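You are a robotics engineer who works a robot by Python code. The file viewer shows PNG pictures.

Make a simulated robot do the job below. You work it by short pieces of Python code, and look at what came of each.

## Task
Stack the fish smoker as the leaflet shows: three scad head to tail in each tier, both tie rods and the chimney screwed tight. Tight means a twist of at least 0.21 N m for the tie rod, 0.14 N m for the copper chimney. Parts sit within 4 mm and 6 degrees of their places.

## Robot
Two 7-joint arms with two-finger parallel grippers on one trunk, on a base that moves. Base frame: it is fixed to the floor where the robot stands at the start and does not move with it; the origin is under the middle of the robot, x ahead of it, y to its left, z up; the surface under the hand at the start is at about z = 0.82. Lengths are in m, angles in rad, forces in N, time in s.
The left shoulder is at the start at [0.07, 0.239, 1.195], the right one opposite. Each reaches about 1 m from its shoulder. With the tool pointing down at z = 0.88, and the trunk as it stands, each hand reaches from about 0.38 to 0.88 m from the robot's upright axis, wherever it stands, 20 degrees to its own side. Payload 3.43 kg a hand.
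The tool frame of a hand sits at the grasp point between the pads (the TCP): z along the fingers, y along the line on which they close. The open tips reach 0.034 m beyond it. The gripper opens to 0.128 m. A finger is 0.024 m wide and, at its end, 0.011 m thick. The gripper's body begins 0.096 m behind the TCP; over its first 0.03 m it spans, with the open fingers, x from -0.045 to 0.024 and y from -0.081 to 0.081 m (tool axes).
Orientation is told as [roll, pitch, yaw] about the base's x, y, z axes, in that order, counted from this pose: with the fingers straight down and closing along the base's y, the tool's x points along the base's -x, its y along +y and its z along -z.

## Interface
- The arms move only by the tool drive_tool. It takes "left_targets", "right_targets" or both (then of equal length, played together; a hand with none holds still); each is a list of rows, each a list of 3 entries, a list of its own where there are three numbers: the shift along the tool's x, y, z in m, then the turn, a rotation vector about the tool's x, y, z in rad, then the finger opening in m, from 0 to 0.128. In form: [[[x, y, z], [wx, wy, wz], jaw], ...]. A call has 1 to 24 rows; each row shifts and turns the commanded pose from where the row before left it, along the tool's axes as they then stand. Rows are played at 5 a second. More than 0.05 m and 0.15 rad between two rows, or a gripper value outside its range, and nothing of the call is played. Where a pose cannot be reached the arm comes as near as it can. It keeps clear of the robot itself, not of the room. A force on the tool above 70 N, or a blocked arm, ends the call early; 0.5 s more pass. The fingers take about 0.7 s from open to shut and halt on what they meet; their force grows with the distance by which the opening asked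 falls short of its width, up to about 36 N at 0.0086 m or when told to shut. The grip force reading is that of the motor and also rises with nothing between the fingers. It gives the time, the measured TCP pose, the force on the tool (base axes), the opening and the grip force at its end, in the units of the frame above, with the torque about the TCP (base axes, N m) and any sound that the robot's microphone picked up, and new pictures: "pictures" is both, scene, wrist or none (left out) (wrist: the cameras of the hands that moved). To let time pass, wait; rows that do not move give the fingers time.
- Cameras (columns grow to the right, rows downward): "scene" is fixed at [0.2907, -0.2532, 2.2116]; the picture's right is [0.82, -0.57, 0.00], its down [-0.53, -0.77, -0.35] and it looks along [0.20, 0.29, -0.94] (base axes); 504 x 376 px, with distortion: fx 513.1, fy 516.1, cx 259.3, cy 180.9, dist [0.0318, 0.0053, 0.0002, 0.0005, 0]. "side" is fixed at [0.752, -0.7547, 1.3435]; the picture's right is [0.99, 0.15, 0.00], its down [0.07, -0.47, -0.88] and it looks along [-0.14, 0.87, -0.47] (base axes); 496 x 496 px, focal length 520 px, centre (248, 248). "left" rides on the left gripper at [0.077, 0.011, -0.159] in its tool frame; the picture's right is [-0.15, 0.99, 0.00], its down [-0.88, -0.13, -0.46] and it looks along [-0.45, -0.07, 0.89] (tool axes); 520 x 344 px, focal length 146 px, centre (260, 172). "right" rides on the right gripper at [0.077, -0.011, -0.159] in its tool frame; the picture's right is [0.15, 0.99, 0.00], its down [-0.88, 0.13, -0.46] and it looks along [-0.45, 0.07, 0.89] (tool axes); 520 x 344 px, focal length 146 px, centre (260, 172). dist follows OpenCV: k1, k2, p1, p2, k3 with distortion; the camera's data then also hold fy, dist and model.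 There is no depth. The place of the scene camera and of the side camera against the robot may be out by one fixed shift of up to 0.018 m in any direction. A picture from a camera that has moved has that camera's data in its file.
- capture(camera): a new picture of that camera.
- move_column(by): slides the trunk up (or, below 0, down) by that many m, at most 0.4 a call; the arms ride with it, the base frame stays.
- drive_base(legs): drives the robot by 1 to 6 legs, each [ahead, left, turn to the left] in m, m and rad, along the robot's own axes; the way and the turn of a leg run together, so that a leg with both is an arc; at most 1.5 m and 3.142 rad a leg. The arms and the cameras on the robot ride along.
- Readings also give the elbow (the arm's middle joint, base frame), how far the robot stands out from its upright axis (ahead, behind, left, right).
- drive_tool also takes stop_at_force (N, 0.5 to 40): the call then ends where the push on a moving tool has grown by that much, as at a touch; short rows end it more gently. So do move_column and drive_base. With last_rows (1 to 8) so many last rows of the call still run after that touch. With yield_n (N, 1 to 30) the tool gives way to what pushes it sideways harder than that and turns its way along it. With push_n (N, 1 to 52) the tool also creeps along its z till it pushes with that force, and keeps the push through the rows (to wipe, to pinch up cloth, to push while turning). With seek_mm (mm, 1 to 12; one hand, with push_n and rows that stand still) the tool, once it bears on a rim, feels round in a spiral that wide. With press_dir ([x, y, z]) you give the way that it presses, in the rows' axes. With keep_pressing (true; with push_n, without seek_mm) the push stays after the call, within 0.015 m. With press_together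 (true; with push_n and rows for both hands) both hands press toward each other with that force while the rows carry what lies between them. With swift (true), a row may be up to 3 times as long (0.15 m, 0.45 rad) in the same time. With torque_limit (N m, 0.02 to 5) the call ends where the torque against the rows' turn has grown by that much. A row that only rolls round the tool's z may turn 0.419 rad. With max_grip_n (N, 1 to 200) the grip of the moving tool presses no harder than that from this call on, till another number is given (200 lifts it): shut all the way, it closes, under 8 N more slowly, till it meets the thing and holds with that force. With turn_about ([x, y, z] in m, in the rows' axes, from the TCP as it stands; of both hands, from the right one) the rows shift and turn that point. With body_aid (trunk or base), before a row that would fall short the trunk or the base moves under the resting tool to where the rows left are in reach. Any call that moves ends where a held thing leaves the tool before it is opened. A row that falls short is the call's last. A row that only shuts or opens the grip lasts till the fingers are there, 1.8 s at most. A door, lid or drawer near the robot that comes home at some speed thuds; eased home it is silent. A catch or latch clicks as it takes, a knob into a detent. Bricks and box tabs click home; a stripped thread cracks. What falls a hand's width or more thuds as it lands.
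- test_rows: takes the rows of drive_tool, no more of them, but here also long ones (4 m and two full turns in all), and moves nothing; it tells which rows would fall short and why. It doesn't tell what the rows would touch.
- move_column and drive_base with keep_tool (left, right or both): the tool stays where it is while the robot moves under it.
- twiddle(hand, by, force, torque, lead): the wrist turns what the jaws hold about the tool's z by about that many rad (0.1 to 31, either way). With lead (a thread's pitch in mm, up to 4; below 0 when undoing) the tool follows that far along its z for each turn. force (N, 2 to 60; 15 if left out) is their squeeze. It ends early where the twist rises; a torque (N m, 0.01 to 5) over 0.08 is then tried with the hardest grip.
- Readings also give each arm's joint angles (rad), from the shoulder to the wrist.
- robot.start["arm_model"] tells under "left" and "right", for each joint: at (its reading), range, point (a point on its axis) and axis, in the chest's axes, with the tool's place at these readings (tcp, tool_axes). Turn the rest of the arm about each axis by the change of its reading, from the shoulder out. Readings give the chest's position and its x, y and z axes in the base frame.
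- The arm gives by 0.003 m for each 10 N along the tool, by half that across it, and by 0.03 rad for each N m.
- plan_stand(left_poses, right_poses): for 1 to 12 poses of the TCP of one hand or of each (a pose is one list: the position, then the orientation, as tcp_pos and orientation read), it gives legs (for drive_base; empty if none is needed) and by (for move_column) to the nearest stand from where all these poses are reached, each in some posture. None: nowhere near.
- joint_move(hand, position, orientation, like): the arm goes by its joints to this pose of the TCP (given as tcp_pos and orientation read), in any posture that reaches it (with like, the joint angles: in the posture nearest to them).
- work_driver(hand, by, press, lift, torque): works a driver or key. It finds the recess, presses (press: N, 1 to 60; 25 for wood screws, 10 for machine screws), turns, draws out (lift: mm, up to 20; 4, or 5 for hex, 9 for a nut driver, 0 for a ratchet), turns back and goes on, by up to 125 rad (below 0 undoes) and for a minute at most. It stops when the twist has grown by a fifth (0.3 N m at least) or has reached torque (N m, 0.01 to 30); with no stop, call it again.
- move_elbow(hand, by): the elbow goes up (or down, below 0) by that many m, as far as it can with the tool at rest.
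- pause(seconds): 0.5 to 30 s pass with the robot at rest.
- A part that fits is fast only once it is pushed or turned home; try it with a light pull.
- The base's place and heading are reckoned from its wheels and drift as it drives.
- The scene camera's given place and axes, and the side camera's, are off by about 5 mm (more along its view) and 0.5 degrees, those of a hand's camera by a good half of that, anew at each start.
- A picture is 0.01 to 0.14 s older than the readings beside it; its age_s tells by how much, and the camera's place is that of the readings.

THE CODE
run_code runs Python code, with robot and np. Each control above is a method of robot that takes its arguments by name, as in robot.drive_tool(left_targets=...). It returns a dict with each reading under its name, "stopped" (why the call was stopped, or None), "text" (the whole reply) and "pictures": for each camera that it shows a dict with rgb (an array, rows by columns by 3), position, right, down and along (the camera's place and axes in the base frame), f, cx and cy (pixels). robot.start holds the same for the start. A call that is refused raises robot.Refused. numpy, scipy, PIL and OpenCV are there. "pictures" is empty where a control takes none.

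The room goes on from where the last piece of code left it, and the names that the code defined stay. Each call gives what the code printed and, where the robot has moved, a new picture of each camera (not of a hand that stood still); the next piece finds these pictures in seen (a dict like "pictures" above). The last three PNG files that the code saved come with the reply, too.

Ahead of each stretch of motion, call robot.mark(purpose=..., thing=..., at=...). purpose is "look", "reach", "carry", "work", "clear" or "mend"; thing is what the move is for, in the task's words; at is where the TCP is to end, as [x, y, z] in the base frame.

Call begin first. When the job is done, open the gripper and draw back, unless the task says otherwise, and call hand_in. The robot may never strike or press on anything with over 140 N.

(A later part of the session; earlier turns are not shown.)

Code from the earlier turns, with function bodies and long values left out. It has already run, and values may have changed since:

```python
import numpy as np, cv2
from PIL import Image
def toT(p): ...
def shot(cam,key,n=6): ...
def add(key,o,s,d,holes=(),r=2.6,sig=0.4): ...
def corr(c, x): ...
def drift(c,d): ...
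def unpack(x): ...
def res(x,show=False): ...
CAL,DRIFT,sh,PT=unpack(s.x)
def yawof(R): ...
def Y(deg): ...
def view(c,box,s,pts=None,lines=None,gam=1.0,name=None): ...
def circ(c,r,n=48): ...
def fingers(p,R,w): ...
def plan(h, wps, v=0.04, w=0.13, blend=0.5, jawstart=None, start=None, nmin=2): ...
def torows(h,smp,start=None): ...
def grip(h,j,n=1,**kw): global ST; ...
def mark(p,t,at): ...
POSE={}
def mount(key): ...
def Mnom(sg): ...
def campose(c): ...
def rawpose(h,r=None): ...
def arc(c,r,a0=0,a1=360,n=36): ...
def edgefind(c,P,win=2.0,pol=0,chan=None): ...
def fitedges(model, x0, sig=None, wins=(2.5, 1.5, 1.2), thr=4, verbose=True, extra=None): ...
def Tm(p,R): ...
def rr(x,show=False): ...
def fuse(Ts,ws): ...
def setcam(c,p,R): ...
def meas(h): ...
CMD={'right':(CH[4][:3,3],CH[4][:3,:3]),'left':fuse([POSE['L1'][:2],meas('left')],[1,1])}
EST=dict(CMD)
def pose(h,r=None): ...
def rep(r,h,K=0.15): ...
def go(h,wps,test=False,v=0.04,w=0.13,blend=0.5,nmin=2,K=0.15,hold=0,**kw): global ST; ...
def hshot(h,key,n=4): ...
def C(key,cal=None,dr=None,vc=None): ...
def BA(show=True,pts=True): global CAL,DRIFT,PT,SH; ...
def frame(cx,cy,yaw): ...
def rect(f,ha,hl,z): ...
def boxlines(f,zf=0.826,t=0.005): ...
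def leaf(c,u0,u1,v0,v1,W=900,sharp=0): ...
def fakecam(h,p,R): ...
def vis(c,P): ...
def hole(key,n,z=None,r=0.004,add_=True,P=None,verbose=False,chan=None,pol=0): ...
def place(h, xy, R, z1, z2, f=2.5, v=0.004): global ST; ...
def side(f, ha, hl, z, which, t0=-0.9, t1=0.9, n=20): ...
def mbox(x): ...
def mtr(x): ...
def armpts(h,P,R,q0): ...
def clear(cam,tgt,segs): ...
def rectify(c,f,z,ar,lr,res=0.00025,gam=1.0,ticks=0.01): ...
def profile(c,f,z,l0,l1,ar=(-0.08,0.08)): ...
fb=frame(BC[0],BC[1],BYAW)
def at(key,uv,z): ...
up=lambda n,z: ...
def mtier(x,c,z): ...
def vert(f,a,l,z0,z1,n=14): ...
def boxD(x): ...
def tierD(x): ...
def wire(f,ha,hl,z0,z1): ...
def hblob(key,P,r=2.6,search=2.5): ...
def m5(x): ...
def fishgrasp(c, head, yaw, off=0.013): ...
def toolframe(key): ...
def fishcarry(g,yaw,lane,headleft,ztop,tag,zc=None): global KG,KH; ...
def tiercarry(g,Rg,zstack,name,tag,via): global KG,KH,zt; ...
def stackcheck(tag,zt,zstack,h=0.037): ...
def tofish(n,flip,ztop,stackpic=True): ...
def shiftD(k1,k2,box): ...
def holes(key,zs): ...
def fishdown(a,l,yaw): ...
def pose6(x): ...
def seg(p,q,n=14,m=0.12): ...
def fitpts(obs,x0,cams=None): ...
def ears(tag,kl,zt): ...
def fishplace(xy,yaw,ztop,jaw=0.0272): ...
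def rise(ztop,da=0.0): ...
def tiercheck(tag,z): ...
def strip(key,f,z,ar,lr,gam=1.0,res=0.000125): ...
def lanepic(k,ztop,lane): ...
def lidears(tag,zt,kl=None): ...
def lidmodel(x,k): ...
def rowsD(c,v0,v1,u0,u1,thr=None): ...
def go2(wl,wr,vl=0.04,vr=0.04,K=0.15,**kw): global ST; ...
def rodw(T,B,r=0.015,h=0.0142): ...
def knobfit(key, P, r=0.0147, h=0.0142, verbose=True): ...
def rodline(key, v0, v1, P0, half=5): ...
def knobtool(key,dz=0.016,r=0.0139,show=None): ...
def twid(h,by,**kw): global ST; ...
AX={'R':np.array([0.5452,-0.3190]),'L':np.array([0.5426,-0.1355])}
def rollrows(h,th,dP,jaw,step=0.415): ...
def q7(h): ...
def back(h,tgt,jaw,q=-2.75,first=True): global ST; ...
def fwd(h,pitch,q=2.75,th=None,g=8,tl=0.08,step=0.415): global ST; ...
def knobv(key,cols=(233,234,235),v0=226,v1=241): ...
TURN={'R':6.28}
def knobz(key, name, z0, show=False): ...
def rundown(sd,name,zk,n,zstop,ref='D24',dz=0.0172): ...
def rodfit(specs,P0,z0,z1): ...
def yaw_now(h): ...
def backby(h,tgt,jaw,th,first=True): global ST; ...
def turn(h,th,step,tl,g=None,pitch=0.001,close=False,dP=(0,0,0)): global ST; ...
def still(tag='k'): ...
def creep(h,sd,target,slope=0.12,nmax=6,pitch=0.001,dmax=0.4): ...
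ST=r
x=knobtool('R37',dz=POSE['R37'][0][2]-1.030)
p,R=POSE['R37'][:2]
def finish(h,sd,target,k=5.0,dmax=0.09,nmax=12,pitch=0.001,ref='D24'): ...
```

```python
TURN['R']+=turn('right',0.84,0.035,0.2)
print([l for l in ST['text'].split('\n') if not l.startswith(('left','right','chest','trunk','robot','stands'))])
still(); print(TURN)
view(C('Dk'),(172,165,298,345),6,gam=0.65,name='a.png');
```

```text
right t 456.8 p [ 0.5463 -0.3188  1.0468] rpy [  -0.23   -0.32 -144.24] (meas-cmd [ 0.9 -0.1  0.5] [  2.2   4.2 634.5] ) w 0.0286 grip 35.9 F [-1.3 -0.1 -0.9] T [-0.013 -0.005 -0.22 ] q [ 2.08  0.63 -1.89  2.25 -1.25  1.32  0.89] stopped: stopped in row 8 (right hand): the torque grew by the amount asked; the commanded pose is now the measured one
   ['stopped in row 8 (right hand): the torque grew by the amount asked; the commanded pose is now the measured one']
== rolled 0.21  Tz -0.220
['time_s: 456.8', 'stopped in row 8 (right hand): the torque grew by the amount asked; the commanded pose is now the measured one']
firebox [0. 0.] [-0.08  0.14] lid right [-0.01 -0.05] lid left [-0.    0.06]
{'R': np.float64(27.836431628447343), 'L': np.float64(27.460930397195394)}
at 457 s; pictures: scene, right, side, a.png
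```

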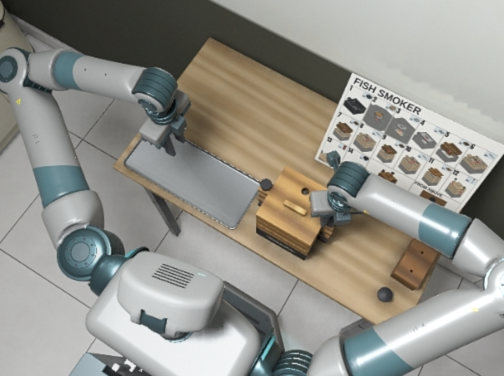

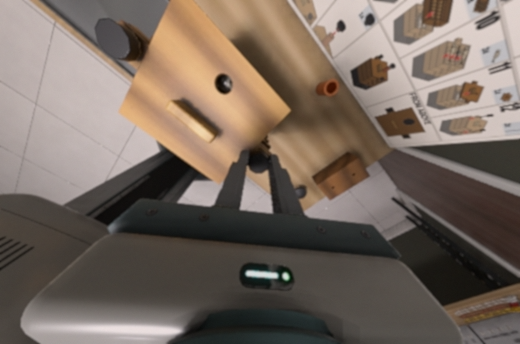

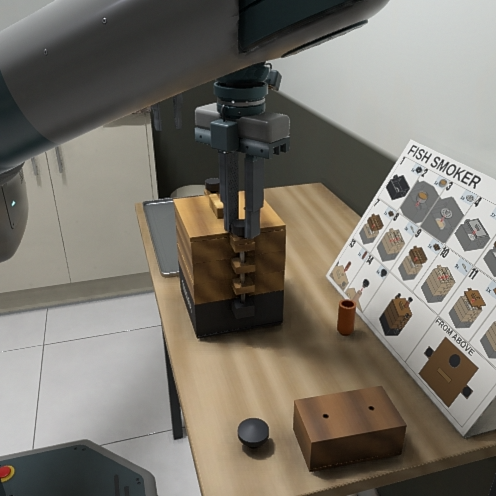

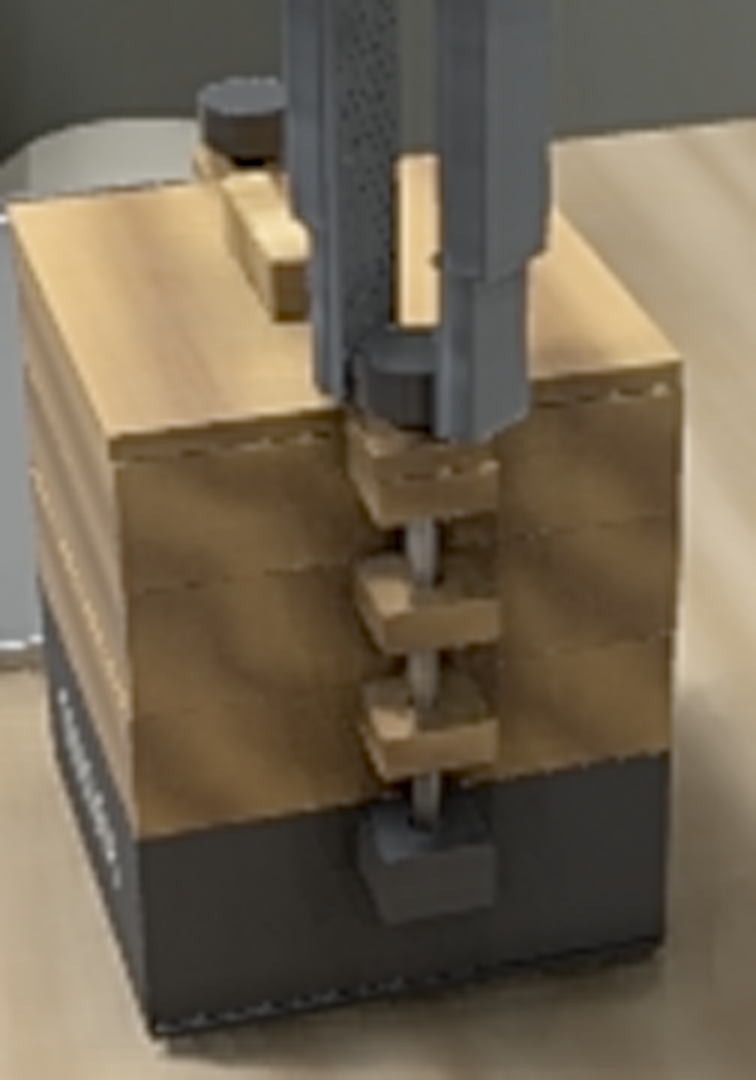

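```python
TURN['R']+=turn('right',0.08,0.04,0.85)
print([l for l in ST['text'].split('\n') if not l.startswith(('left','right','chest','trunk','robot','stands'))])
still(); shot('scene','Sk',10)
# chimney and its hole, from the standing pictures
D=C('D36'); S=C('S36')
view(D,(325,290,370,345),16,gam=0.8,name='a.png',pts=[(0.711,-0.3525,0.880),(0.711,-0.3525,0.8217)])
view(C('S31'),(345,178,380,212),20,gam=0.8,name='b.png',pts=[(0.711,-0.3525,0.880),(0.711,-0.3525,0.8217)])
for k in ('S31','S36','Sk'):
    try: print(k,hole(k,'x',P=fb([0.039,0,1.0093]),r=0.0095,add_=False)[:2])
    except Exception as e: print(e)
print(hole('D36','x',P=fb([0.039,0,1.0093]),r=0.0095,add_=False)[:2])
for k in ('R33','R35','R36','R34'): print(k,hole(k,'x',P=fb([0.039,0,1.0093]),r=0.0095,add_=False)[:2])
```

```text
right t 457.7 p [ 0.5461 -0.3186  1.0471] rpy [  -0.16   -0.29 -147.81] (meas-cmd [-0.4  0.5  0.5] [-0.2 -2.  35.3] ) w 0.0286 grip 36.1 F [ 0.5 -0.2 -1.3] T [-0.007 -0.041  0.62 ] q [ 2.08  0.63 -1.9   2.26 -1.25  1.31  0.94] stopped: None
== rolled 0.06  Tz 0.620
['time_s: 457.7']
firebox [-0.02 -0.14] [-0.08  0.1 ] lid right [-0.01 -0.02] lid left [0.01 0.39]
S31 (array([ 0.5846, -0.2267,  1.0093]), np.float64(0.009908069967561557))
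S36 (array([ 0.5843, -0.2265,  1.0093]), np.float64(0.00985741025959103))
Sk (array([ 0.5839, -0.2264,  1.0093]), np.float64(0.009823507890214888))
(array([ 0.5852, -0.2231,  1.0093]), np.float64(0.009700283589449472))
R33 (array([ 0.5853, -0.2261,  1.0093]), np.float64(0.008807918443891177))
R35 (array([ 0.5858, -0.2271,  1.0093]), np.float64(0.009506898019250094))
R36 (array([ 0.5859, -0.2264,  1.0093]), np.float64(0.009513066340130424))
R34 (array([ 0.5863, -0.2262,  1.0093]), np.float64(0.009251865233068488))
at 458 s; pictures: scene, side, a.png, b.png
```

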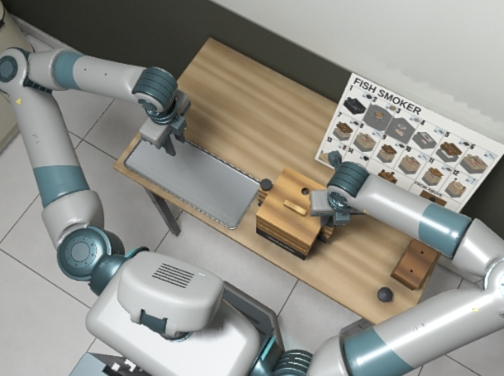

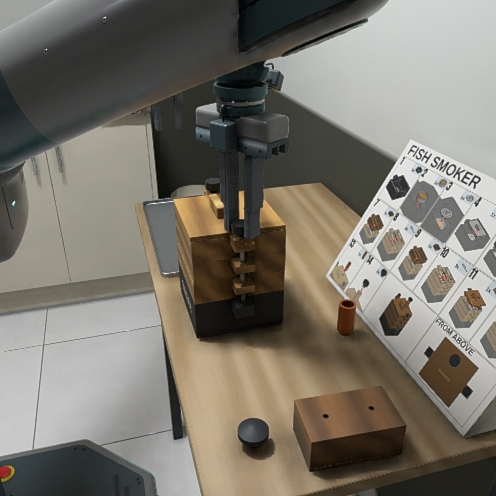

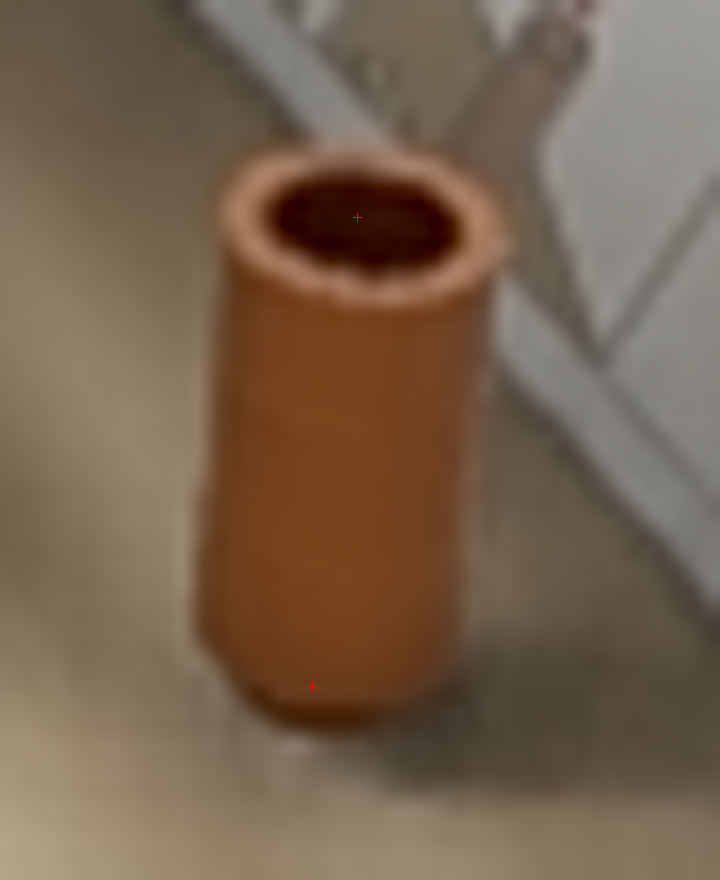

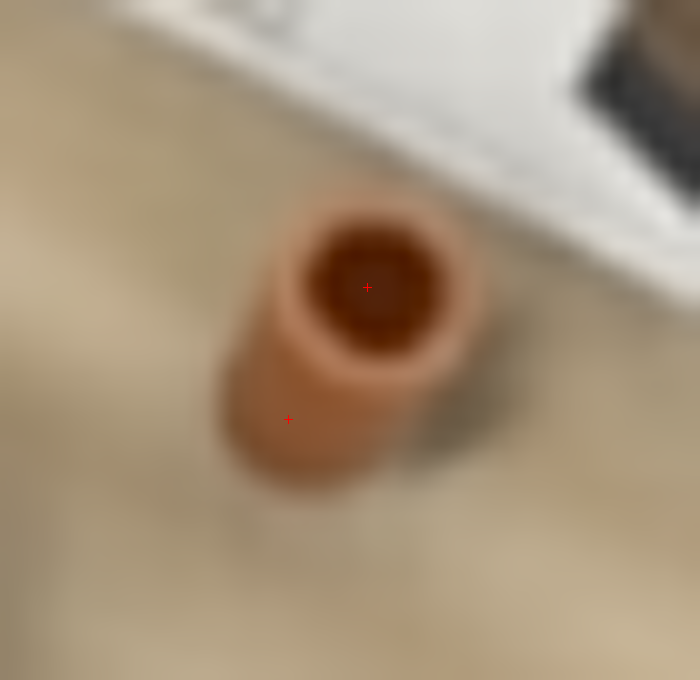

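```python
def chfit(keys,P):
    def model(x):
        out=[]
        for k in keys:
            out.append((C(k),arc(x[:3],x[3],0,350),-1))
        return out
    return fitedges(model,[*P,0.0093],sig=[.003,.003,.003,.001],wins=(2,1.2,1.0),verbose=2)
x=chfit(['D36','S31','D33'],(0.7115,-0.3535,0.880)); CHP=x[:3]
D=C('D36')
view(D,(325,290,370,345),16,gam=0.8,name='a.png',lines=[circ(CHP,x[3]),circ(CHP,0.013),arc([CHP[0],CHP[1],0.8305],0.013,170,350),arc([CHP[0],CHP[1],0.8217],0.009,170,350)])
print({k:v.round(3).tolist() for k,v in PT.items()})
```

```text
fit [ 0.7113 -0.3535  0.8799  0.0097] sd [0.0001 0.0002 0.0002 0.0001]
[(36, 0.0, 0.1), (36, -0.0, 0.11), (36, 0.01, 0.09)]
{'ALh': [0.695, 0.056, 0.864], 'ARh': [0.696, -0.128, 0.864], 'BLh': [0.694, 0.291, 0.864], 'BRh': [0.694, 0.107, 0.864], 'CLh': [0.856, 0.291, 0.864], 'CRh': [0.858, 0.108, 0.864], 'bFL': [0.617, -0.149, 0.891], 'bFR': [0.62, -0.302, 0.892], 'bLh': [0.543, -0.135, 0.892], 'bNL': [0.47, -0.151, 0.892], 'bNR': [0.472, -0.305, 0.891], 'bNRb': [0.472, -0.305, 0.827], 'bRh': [0.546, -0.319, 0.892], 'blkF': [0.645, -0.565, 0.874], 'blkN': [0.585, -0.562, 0.874], 'cap': [0.502, -0.533, 0.844], 'chim': [0.711, -0.353, 0.881], 'disc': [0.692, -0.25, 0.827], 'knob': [0.692, -0.25, 0.839], 'lLh': [0.86, 0.057, 0.834], 'pan': [0.496, -0.421, 0.84], 'ring': [0.544, -0.227, 0.828], 'rodF': [0.643, -0.561, 0.98], 'rodN': [0.584, -0.557, 0.98], 'tFL': [0.654, -0.351, 0.829], 'tFR': [0.659, -0.491, 0.83], 'tNL': [0.563, -0.355, 0.83], 'tNR': [0.571, -0.495, 0.829], 'eRF': [0.56, -0.333, 0.892], 'eRN': [0.531, -0.334, 0.892], 'lRh': [0.861, -0.127, 0.834]}
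at 458 s; pictures: a.png
```

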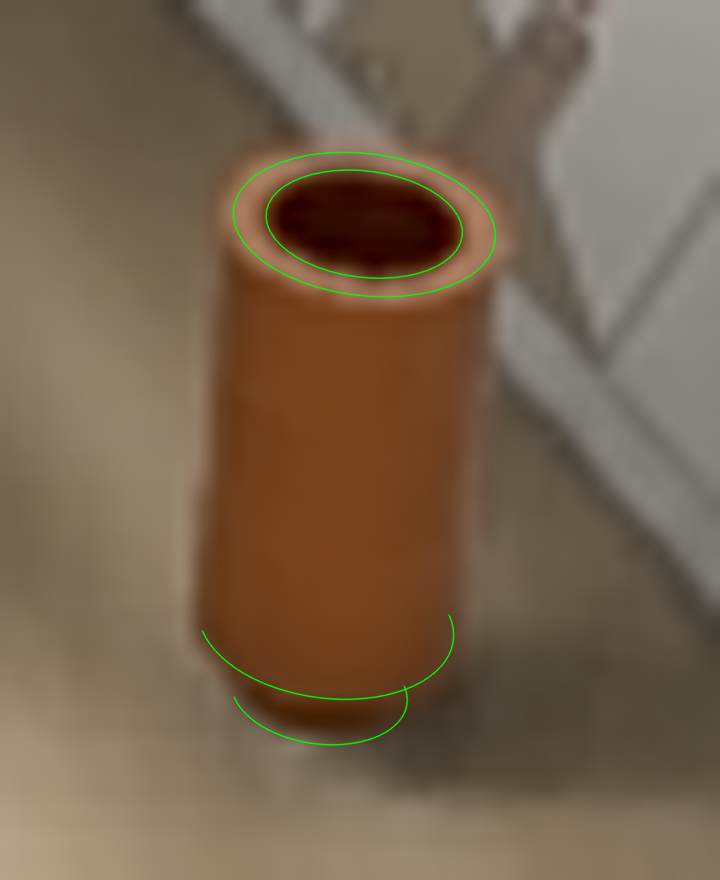

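```python
p,R=CMD['right']
mark('clear','tie rod',(p[0],p[1],1.085))
grip('right',0.042)
gK=np.array([0.7108,-0.3538,0.885])
mark('reach','copper chimney',gK)
go('right',[((p[0],p[1],1.085),R,None),((0.69,-0.35,1.07),Y(-25),0.048),((gK[0],gK[1],1.0),Y(0),0.048),((gK[0],gK[1],0.928),Y(0),0.048)],v=0.032,w=0.145)
c=hshot('right','R38',8); shot('side','D38',10); shot('scene','S38',10)
P,r_,uv=hole('R38','x',P=CHP,r=0.0095,add_=False,pol=-1); print(P,r_,'EST',EST['right'][0],'CMD',CMD['right'][0])
view(c,(225,110,295,180),12,gam=0.7,name='a.png',lines=[circ(P,r_)])
print(shiftD('D24','D38',(195,305,285,340)))
```

```text
right t 458.3 p [ 0.5461 -0.319   1.0467] rpy [  -0.14   -0.34 -148.13] (meas-cmd [-0.3 -0.4 -0.3] [-1.7 -0.7 17.4] ) w 0.0423 grip 0.0 F [ 0.6 -0.1  0.1] T [ 0.022  0.001 -0.02 ] q [ 2.08  0.63 -1.9   2.25 -1.25  1.31  0.95] stopped: None
right t 463.4 p [ 0.7104 -0.3531  0.9278] rpy [ 0.08 -0.11  0.24] (meas-cmd [-0.8  1.5 -0.5] [ 2.8 -3.8  8.3] ) w 0.0474 grip 0.0 F [-0.2  0.5  0.1] T [ 0.037 -0.016  0.02 ] q [ 1.65  0.62 -1.74  1.77 -1.54  1.42 -2.01] stopped: None
[ 0.7126 -0.3548  0.8799] 0.00951446685878114 EST [ 0.7104 -0.3531  0.9278] CMD [ 0.7107 -0.3536  0.9279]
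[0.0169 0.0297]
at 463 s; pictures: scene, right, side, a.png
```

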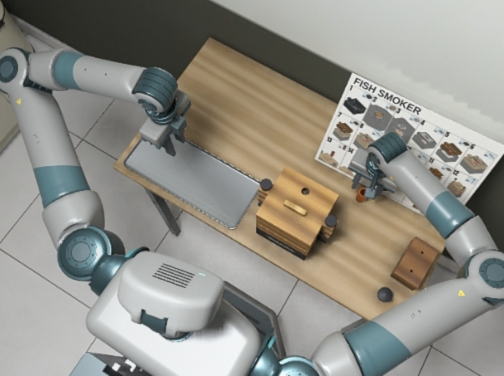

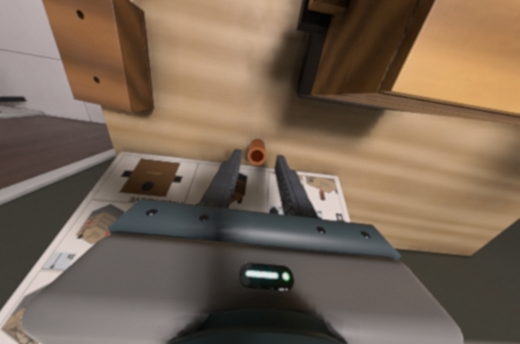

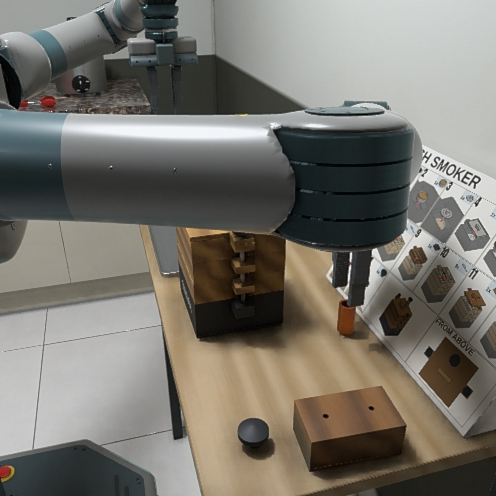

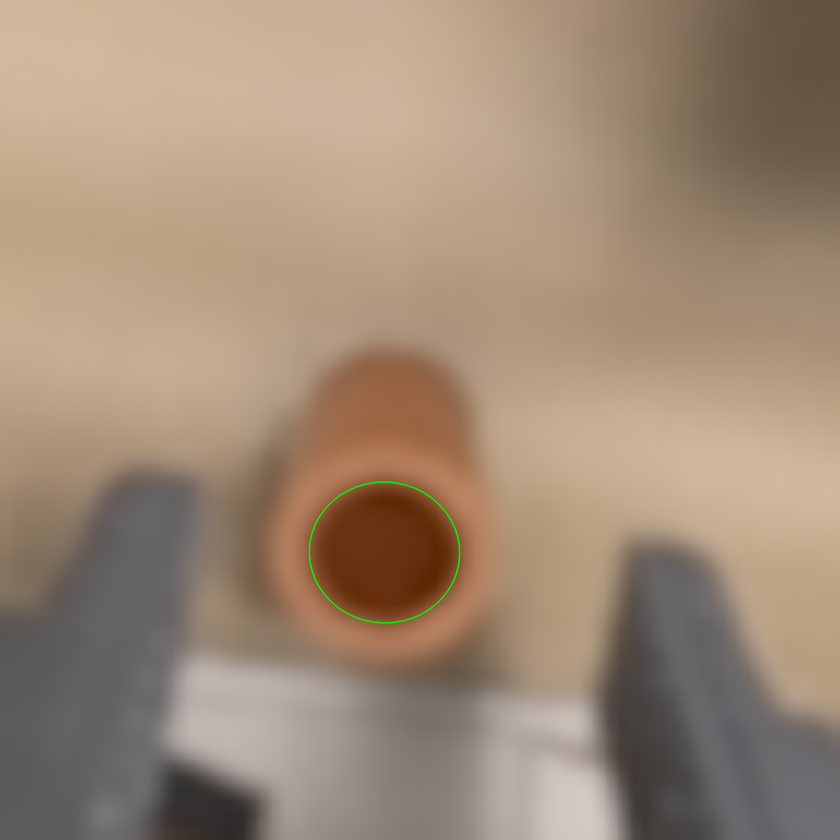

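```python
gK=np.array([0.7122,-0.3551,0.885])
go('right',[((gK[0],gK[1],0.915),Y(0),0.044),(gK,Y(0),0.038)],v=0.012,stop_at_force=3)
if not ST['stopped']:
    grip('right',0.0,n=2,max_grip_n=20)
    hshot('right','R39',6); shot('side','D39',8)
    p,R=CMD['right']
    if 0.024<ST['right_width']<0.03:
        t=np.array([0.5848,-0.2266,1.080])
        mark('carry','copper chimney',(t[0],t[1],1.068))
        go('right',[((p[0],p[1],0.91),R,None)],v=0.012)
        go('right',[((p[0]-0.005,p[1],1.03),Y(5),None),((0.67,-0.31,1.115),Y(22),None),((t[0]+0.002,t[1]-0.002,1.112),Y(40),None),(t,Y(40),None)],v=0.03,hold=3)
        c=hshot('right','R40',8); shot('side','D40',12); shot('scene','S40',10)
        view(C('D40'),(225,150,280,220),14,gam=0.7,name='a.png')
        Image.fromarray(np.hstack([view(C(k),(225,115,295,190),10,gam=0.7) for k in ('R39','R40')])).save('b.png')
        view(C('S40'),(285,160,335,210),16,gam=0.7,name='c.png')
```

```text
right t 465.6 p [ 0.712  -0.3539  0.8851] rpy [ 0.07 -0.06  0.25] (meas-cmd [-0.5  2.4  0.3] [ 2.4 -2.   8.6] ) w 0.0388 grip 0.0 F [-0.3  0.3 -0.1] T [-0.021 -0.024 -0.03 ] q [ 1.58  0.61 -1.77  1.75 -1.6   1.38 -2.02] stopped: None
right t 466.7 p [ 0.7118 -0.3543  0.8849] rpy [0.02 0.08 0.27] (meas-cmd [-0.7  1.  -0.2] [0.1 3.2 6.9] ) w 0.0269 grip 17.6 F [-0.2  0.1  0.4] T [ 0.02 -0.03  0.  ] q [ 1.58  0.62 -1.77  1.75 -1.6   1.38 -2.02] stopped: None
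right t 467.9 p [ 0.7118 -0.3546  0.9096] rpy [0.02 0.07 0.35] (meas-cmd [-0.4  0.1 -0.7] [-0.2  2.2  7.6] ) w 0.0269 grip 17.6 F [ 0.  -0.4 -0.9] T [ 0.009 -0.004  0.01 ] q [ 1.61  0.62 -1.76  1.76 -1.57  1.4  -2.02] stopped: None
right t 472.0 p [ 0.5845 -0.2269  1.0797] rpy [-0.09 -0.07 40.12] (meas-cmd [-0.7 -0.5 -0.5] [-0.8 -4.   4.4] ) w 0.0269 grip 17.5 F [ 0.5  0.6 -0.6] T [ 0.01  -0.026 -0.02 ] q [ 1.86  0.42 -1.56  2.02 -1.29  1.57 -2.24] stopped: None
at 472 s; pictures: scene, right, side, a.png, b.png, c.png
```

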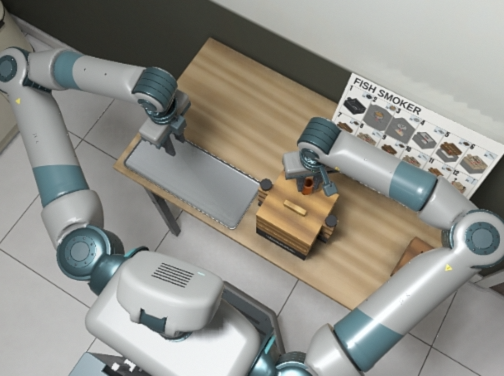

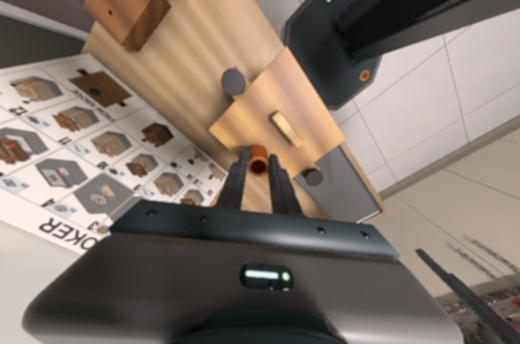

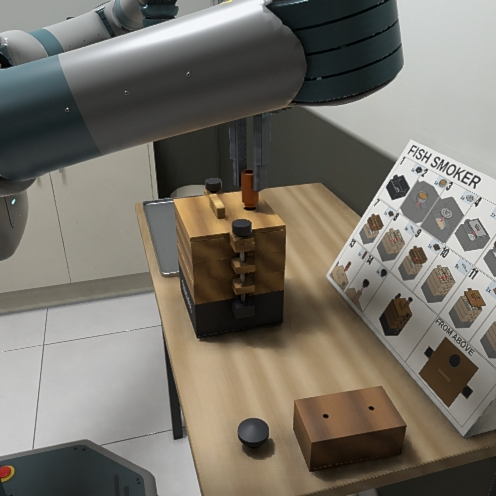

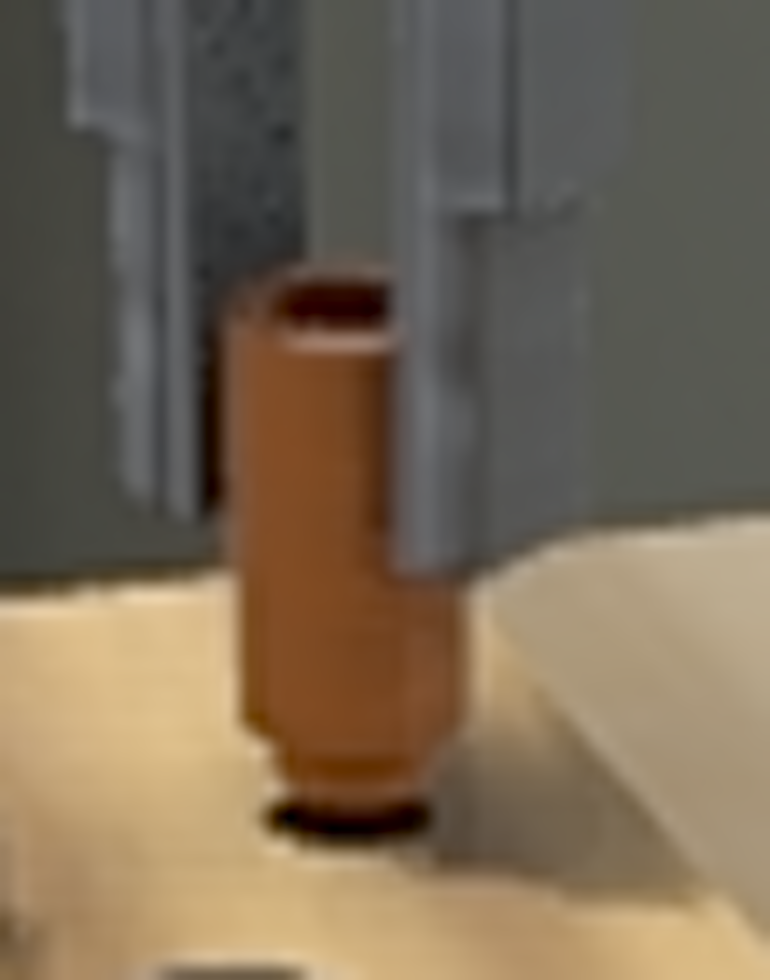

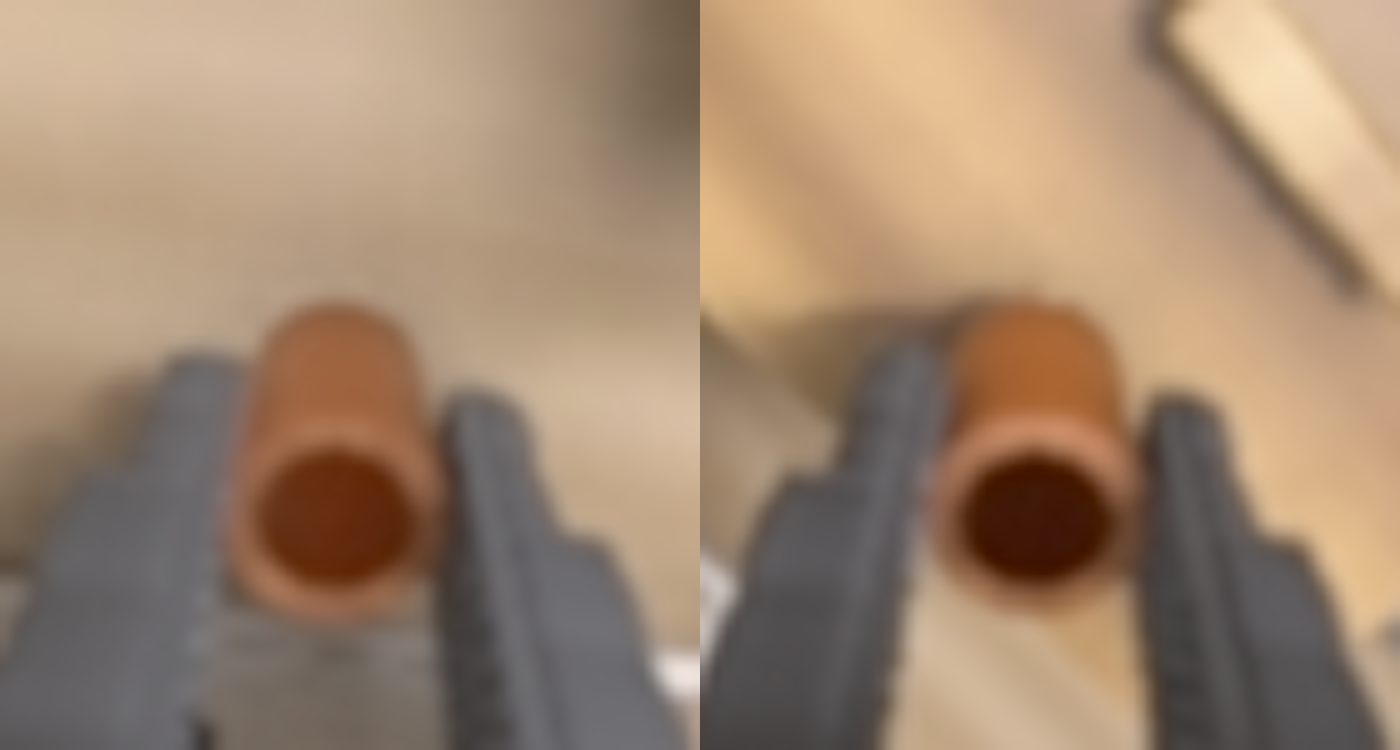

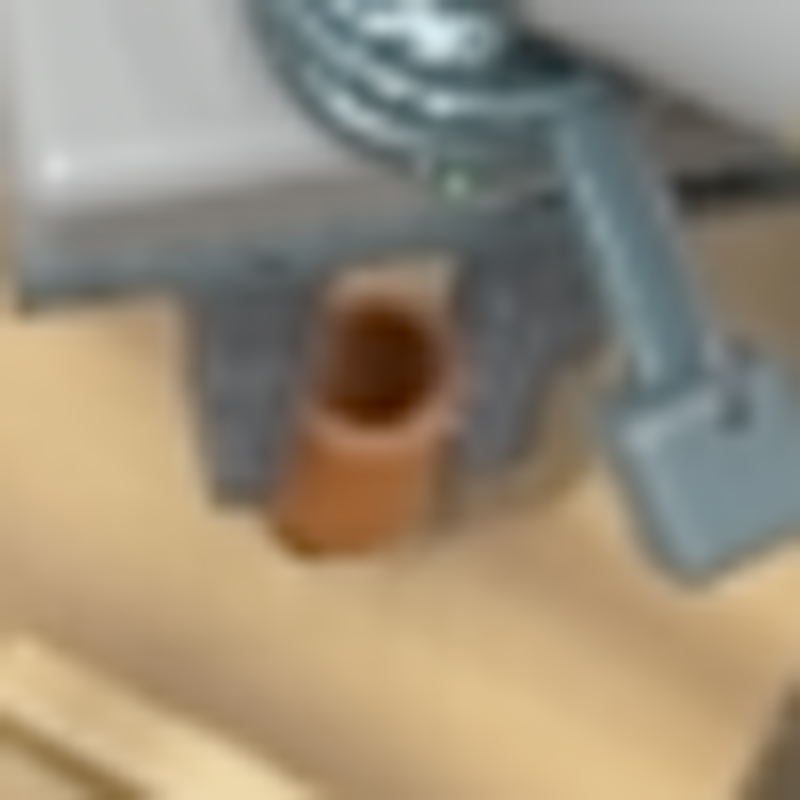

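```python
zt=0.8799+POSE['R40'][0][2]-POSE['R39'][0][2]
for k in ('S40','R40'):
    P,r_,uv=hole(k,'x',P=(0.5848,-0.2266,zt),r=0.0095,add_=False,pol=-1); print(k,P,r_)
P,r_,uv=hole('R39','x',P=CHP,r=0.0095,add_=False,pol=-1); print('at grip',P-POSE['R39'][0])
def cyl(k,x,r,za,zb,sg):
    c=C(k); d=np.array(x[:2])-c['position'][:2]; n=np.array([-d[1],d[0],0])/np.linalg.norm(d)
    return (c,np.stack([np.full(12,x[0]),np.full(12,x[1]),np.linspace(za,zb,12)],1)+sg*r*n)
x=fitedges(lambda x:[cyl('D40',(x[0],-0.2264),x[1],zt-0.048,zt-0.036,s) for s in (1,-1)],[0.5848,0.0135],sig=[.003,.001],wins=(1.5,1,1)); 
x=fitedges(lambda x:[cyl('D40',(x[0],-0.2264),x[1],zt-0.058,zt-0.053,s) for s in (1,-1)],[0.5848,0.009],sig=[.003,.001],wins=(1.5,1,1))
for k in ('D37','D38','Dk','D36','D33'):
    try:
        c=C(k); x=fitedges(lambda x:[(c,arc([x[0],-0.2264,x[2]],x[1],0,350),-1)],[0.584,0.0097,1.0093],sig=[.003,.0005,.002],wins=(1.5,1,1))
    except Exception as e: print(e)
c=C('D40'); x=fitedges(lambda x:[(c,arc([x[0],-0.2264,x[2]],x[1],150,370),-1)],[0.584,0.0097,1.0093],sig=[.003,.0005,.002],wins=(1.5,1,1))
for n in ('bLh','bRh'): print(n,knobfit('R40',up(n,1.0296),verbose=False)[:2]-PT[n][:2])
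```

```text
S40 [ 0.5837 -0.2277  1.0747] 0.009946432304903427
R40 [ 0.5841 -0.2268  1.0747] 0.009460219980004472
at grip [-0.0004  0.0003 -0.005 ]
fit [0.5851 0.0136] sd [0.0001 0.0001]
fit [0.5844 0.0095] sd [0.0003 0.0003]
fit [0.5839 0.0095 1.0103] sd [0.0004 0.0003 0.0002]
fit [0.584  0.0097 1.0093] sd [0.003  0.0005 0.002 ]
fit [0.5836 0.0098 1.0101] sd [0.0007 0.0005 0.0006]
fit [0.5842 0.0097 1.0108] sd [0.0002 0.0001 0.0001]
fit [0.5844 0.0096 1.0107] sd [0.0002 0.0001 0.0001]
fit [0.5841 0.0098 1.0101] sd [0.0001 0.0001 0.0001]
bLh [0.0003 0.0031]
bRh [-0.     0.001]
at 472 s; pictures: none, as the robot has not moved
```

```python
p,R=CMD['right']
xy=(p[0]-0.0006,p[1]+0.0014)
r=place('right',xy,R,1.0755,1.063,f=2.5,v=0.003)
c=hshot('right','R41',8); shot('side','D41',12); shot('scene','S41',10)
zt=0.8799+POSE['R41'][0][2]-POSE['R39'][0][2]; print('top',zt,'spigot bottom',zt-0.0582)
view(C('D41'),(225,150,280,220),14,gam=0.7,name='a.png')
for k in ('S41','R41'):
    P,r_,uv=hole(k,'x',P=(0.5841,-0.2266,zt),r=0.0095,add_=False,pol=-1); print(k,P,r_)
```

```text
right t 473.6 p [ 0.5847 -0.2249  1.0715] rpy [-0.19 -0.16 40.27] (meas-cmd [0.6 0.4 8.5] [-0.6 -3.7  4. ] ) w 0.0269 grip 17.0 F [ 1.7 -0.5 -1. ] T [ 0.05  -0.011  0.   ] q [ 1.84  0.42 -1.57  2.03 -1.3   1.57 -2.24] stopped: stopped in row 5 (right hand): the force on the tool changed by as much as was asked; the commanded pose now lies on the row's line, as far along as the tool got
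   ["stopped in row 5 (right hand): the force on the tool changed by as much as was asked; the commanded pose now lies on the row's line, as far along as the tool got"]
top 1.06646693130718 spigot bottom 1.00826693130718
S41 [ 0.5836 -0.2263  1.0665] 0.00958810877988503
R41 [ 0.5841 -0.2251  1.0665] 0.009438382952983429
at 474 s; pictures: scene, right, side, a.png
```

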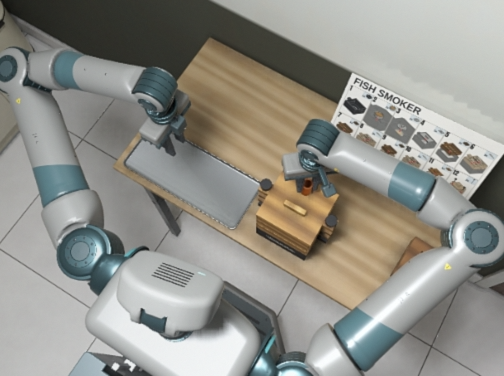

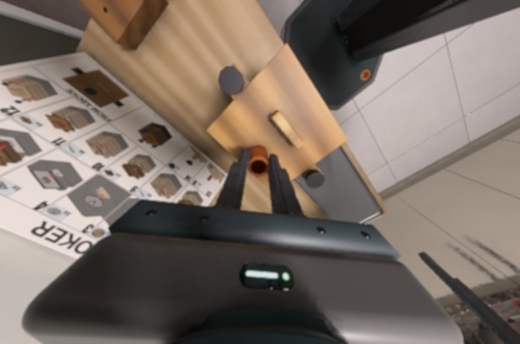

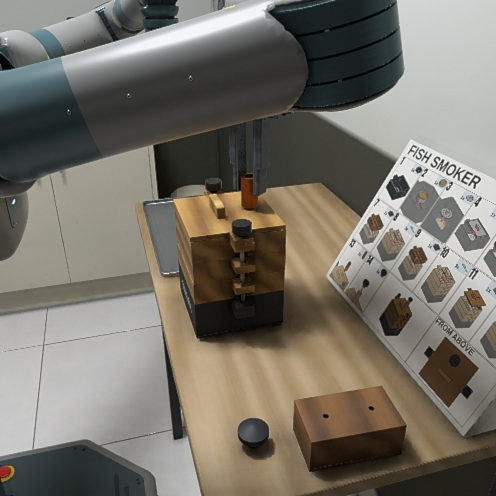

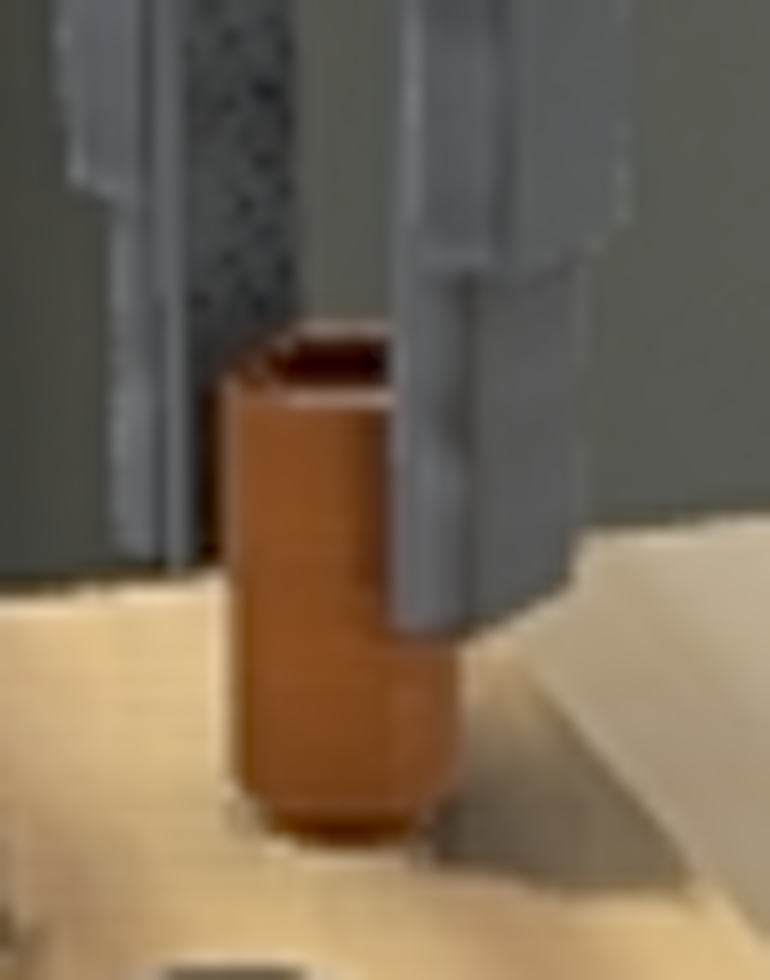

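```python
def chz(key,z0):
    c=C(key); P=(0.5840,-0.2264)
    d=np.array(P)-c['position'][:2]; az=np.degrees(np.arctan2(d[1],d[0]))
    return fitedges(lambda x:[(c,arc([P[0],P[1],x[0]],0.0135,az+150,az+200,10))],[z0],sig=[0.01],wins=(1.5,1.2,1.0),verbose=False)[0]
mark('work','copper chimney',(0.5843,-0.2253,1.065))
z0=EST['right'][0][2]; y0=yaw_now('right')
rows,c=rollrows('right',4.0,[0,0,0],0.0,0.25)
ST=robot.drive_tool(right_targets=rows,push_n=3,torque_limit=0.12); CMD['right']=c; rep(ST,'right',1)
ms=[meas('right') for _ in range(3)]; CMD['right']=EST['right']=fuse(ms,[1,1,1])
TURN['C']=np.radians((y0-yaw_now('right')+20)%360-20); print('rolled',TURN['C'],'sank',z0-EST['right'][0][2],EST['right'][0],yawof(EST['right'][1]))
c=hshot('right','R42',8); shot('side','D42',12); shot('scene','S42',10)
Image.fromarray(np.hstack([view(C(k),(225,150,280,220),12,gam=0.7) for k in ('D41','D42')])).save('a.png')
Image.fromarray(np.hstack([view(C(k),(225,115,295,190),10,gam=0.7) for k in ('R41','R42')])).save('b.png')
```

```text
right t 477.4 p [ 0.5833 -0.2267  1.071 ] rpy [ -0.08  -0.16 170.98] (meas-cmd [-0.9 -1.5 -0.5] [2.1 3.6 1.6] ) w 0.0269 grip 17.6 F [-2.1  0.5  3. ] T [0.022 0.001 0.04 ] q [ 2.12  0.38 -1.91  2.03 -1.15  1.26  1.65] stopped: None
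rolled 3.9998075686619265 sank 0.0004946801817402591 [ 0.5833 -0.2267  1.071 ] [ -0.0841  -0.1569 170.9794]
at 477 s; pictures: scene, right, side, a.png, b.png
```

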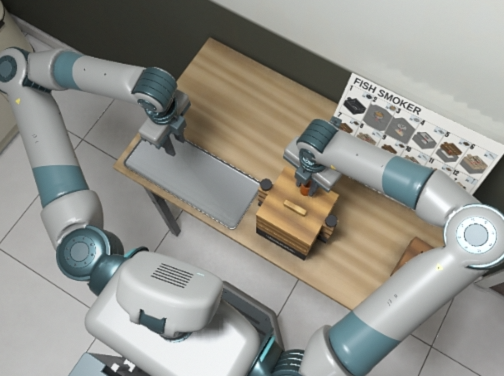

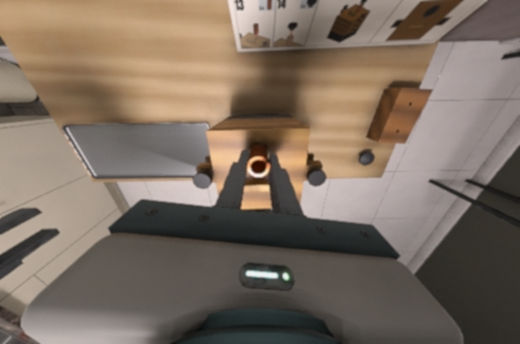

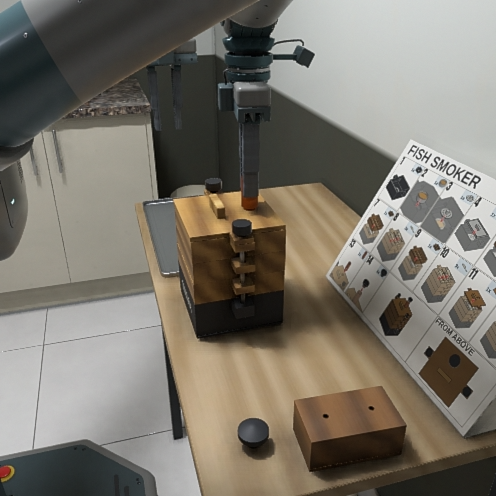

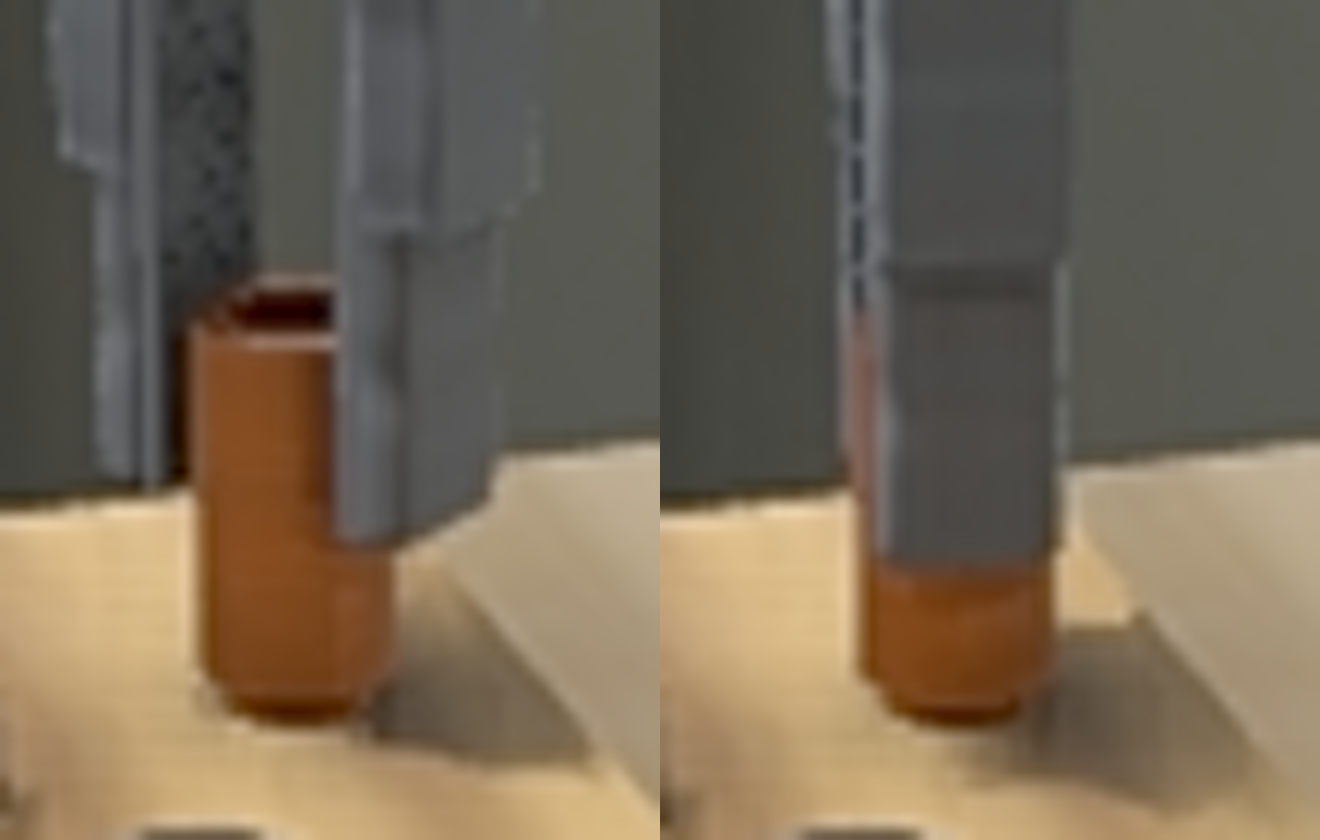

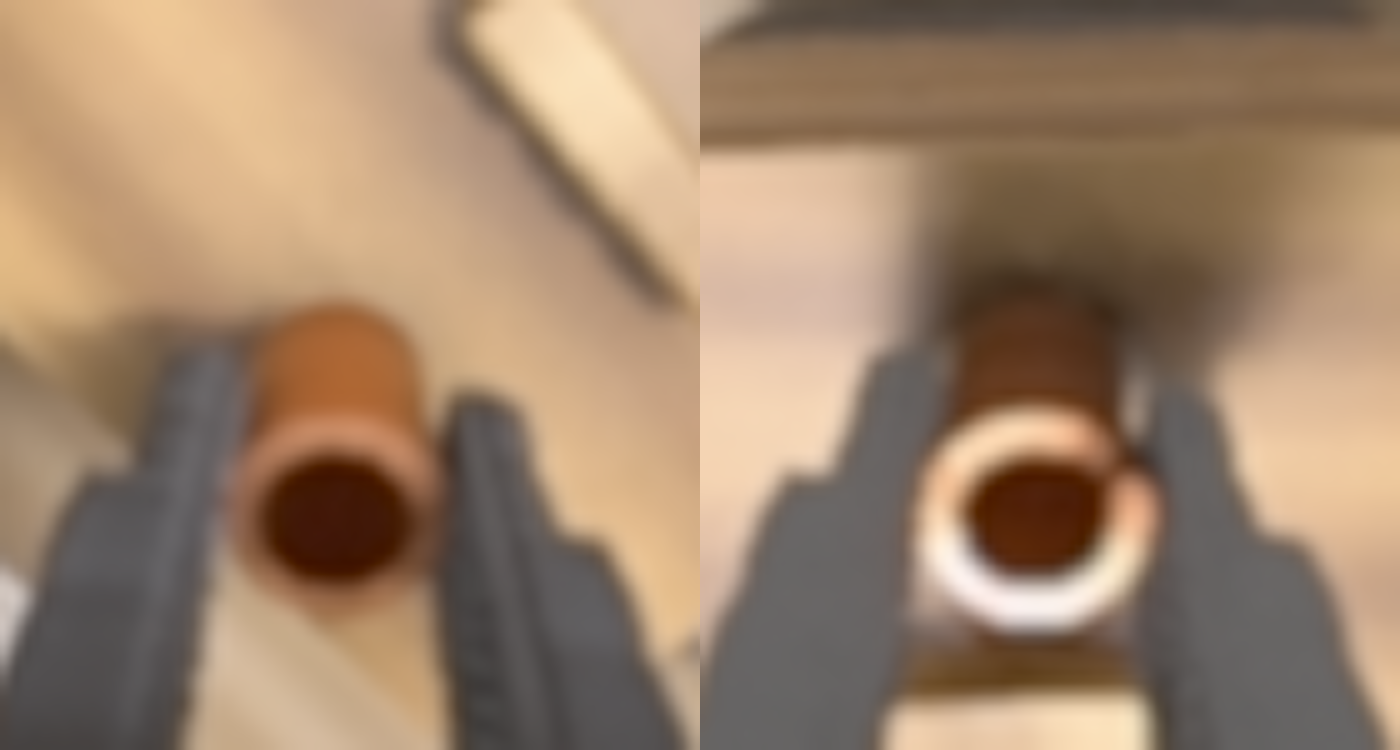

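```python
for k in ('D41','D42'):
    im=C(k)['flt']; print(k); print((im[203:213,247:253,0]).round().astype(int).T)
p,R=CMD['right']
rows=[[[0,0,-0.0007],[0,0,0],0.0]]*3+[[[0,0,0],[0,0,0],0.0]]*2
ST=robot.drive_tool(right_targets=rows); CMD['right']=(p+[0,0,0.0021],R); rep(ST,'right',0.1); print(ST.get('right_mean force'))
shot('side','D43',12); im=C('D43')['flt']; print((im[203:213,247:253,0]).round().astype(int).T)
```

```text
D41
[[ 90  88  86  83  81  59  52 100 175 174]
 [ 90  87  85  82  80  59  44  83 169 168]
 [ 89  86  84  81  79  58  43  77 161 162]
 [ 88  85  83  80  78  58  42  75 156 160]
 [ 86  85  83  79  78  57  45  74 147 153]
 [ 86  85  82  79  78  57  52  83 140 147]]
D42
[[ 94  91  88  87  84  82  53  89 157 163]
 [ 92  88  86  84  82  80  47  70 142 150]
 [ 92  87  85  82  79  79  45  62 126 131]
 [ 92  86  82  77  76  76  45  57 115 121]
 [ 88  84  80  76  75  74  45  54 102 105]
 [ 83  79  77  74  73  71  46  57  89  95]]
right t 478.5 p [ 0.5833 -0.2267  1.072 ] rpy [ -0.06  -0.16 171.  ] (meas-cmd [-0.   0.1 -2.1] [-0.7  0.1  0.8] ) w 0.0269 grip 17.2 F [-1.8 -0.4 -6.3] T [ 0.076 -0.077 -0.02 ] q [ 2.12  0.38 -1.91  2.03 -1.15  1.26  1.65] stopped: None
[-1.48, -1.12, -4.96]
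[[ 94  91  88  87  84  80  54  94 162 163]
 [ 92  88  85  85  81  80  46  71 146 150]
 [ 91  86  84  81  78  78  45  66 137 132]
 [ 90  86  81  77  75  75  44  61 124 122]
 [ 87  83  79  74  74  72  43  56 109 105]
 [ 82  79  76  73  72  71  45  59  92  96]]
at 479 s; pictures: scene, side
```

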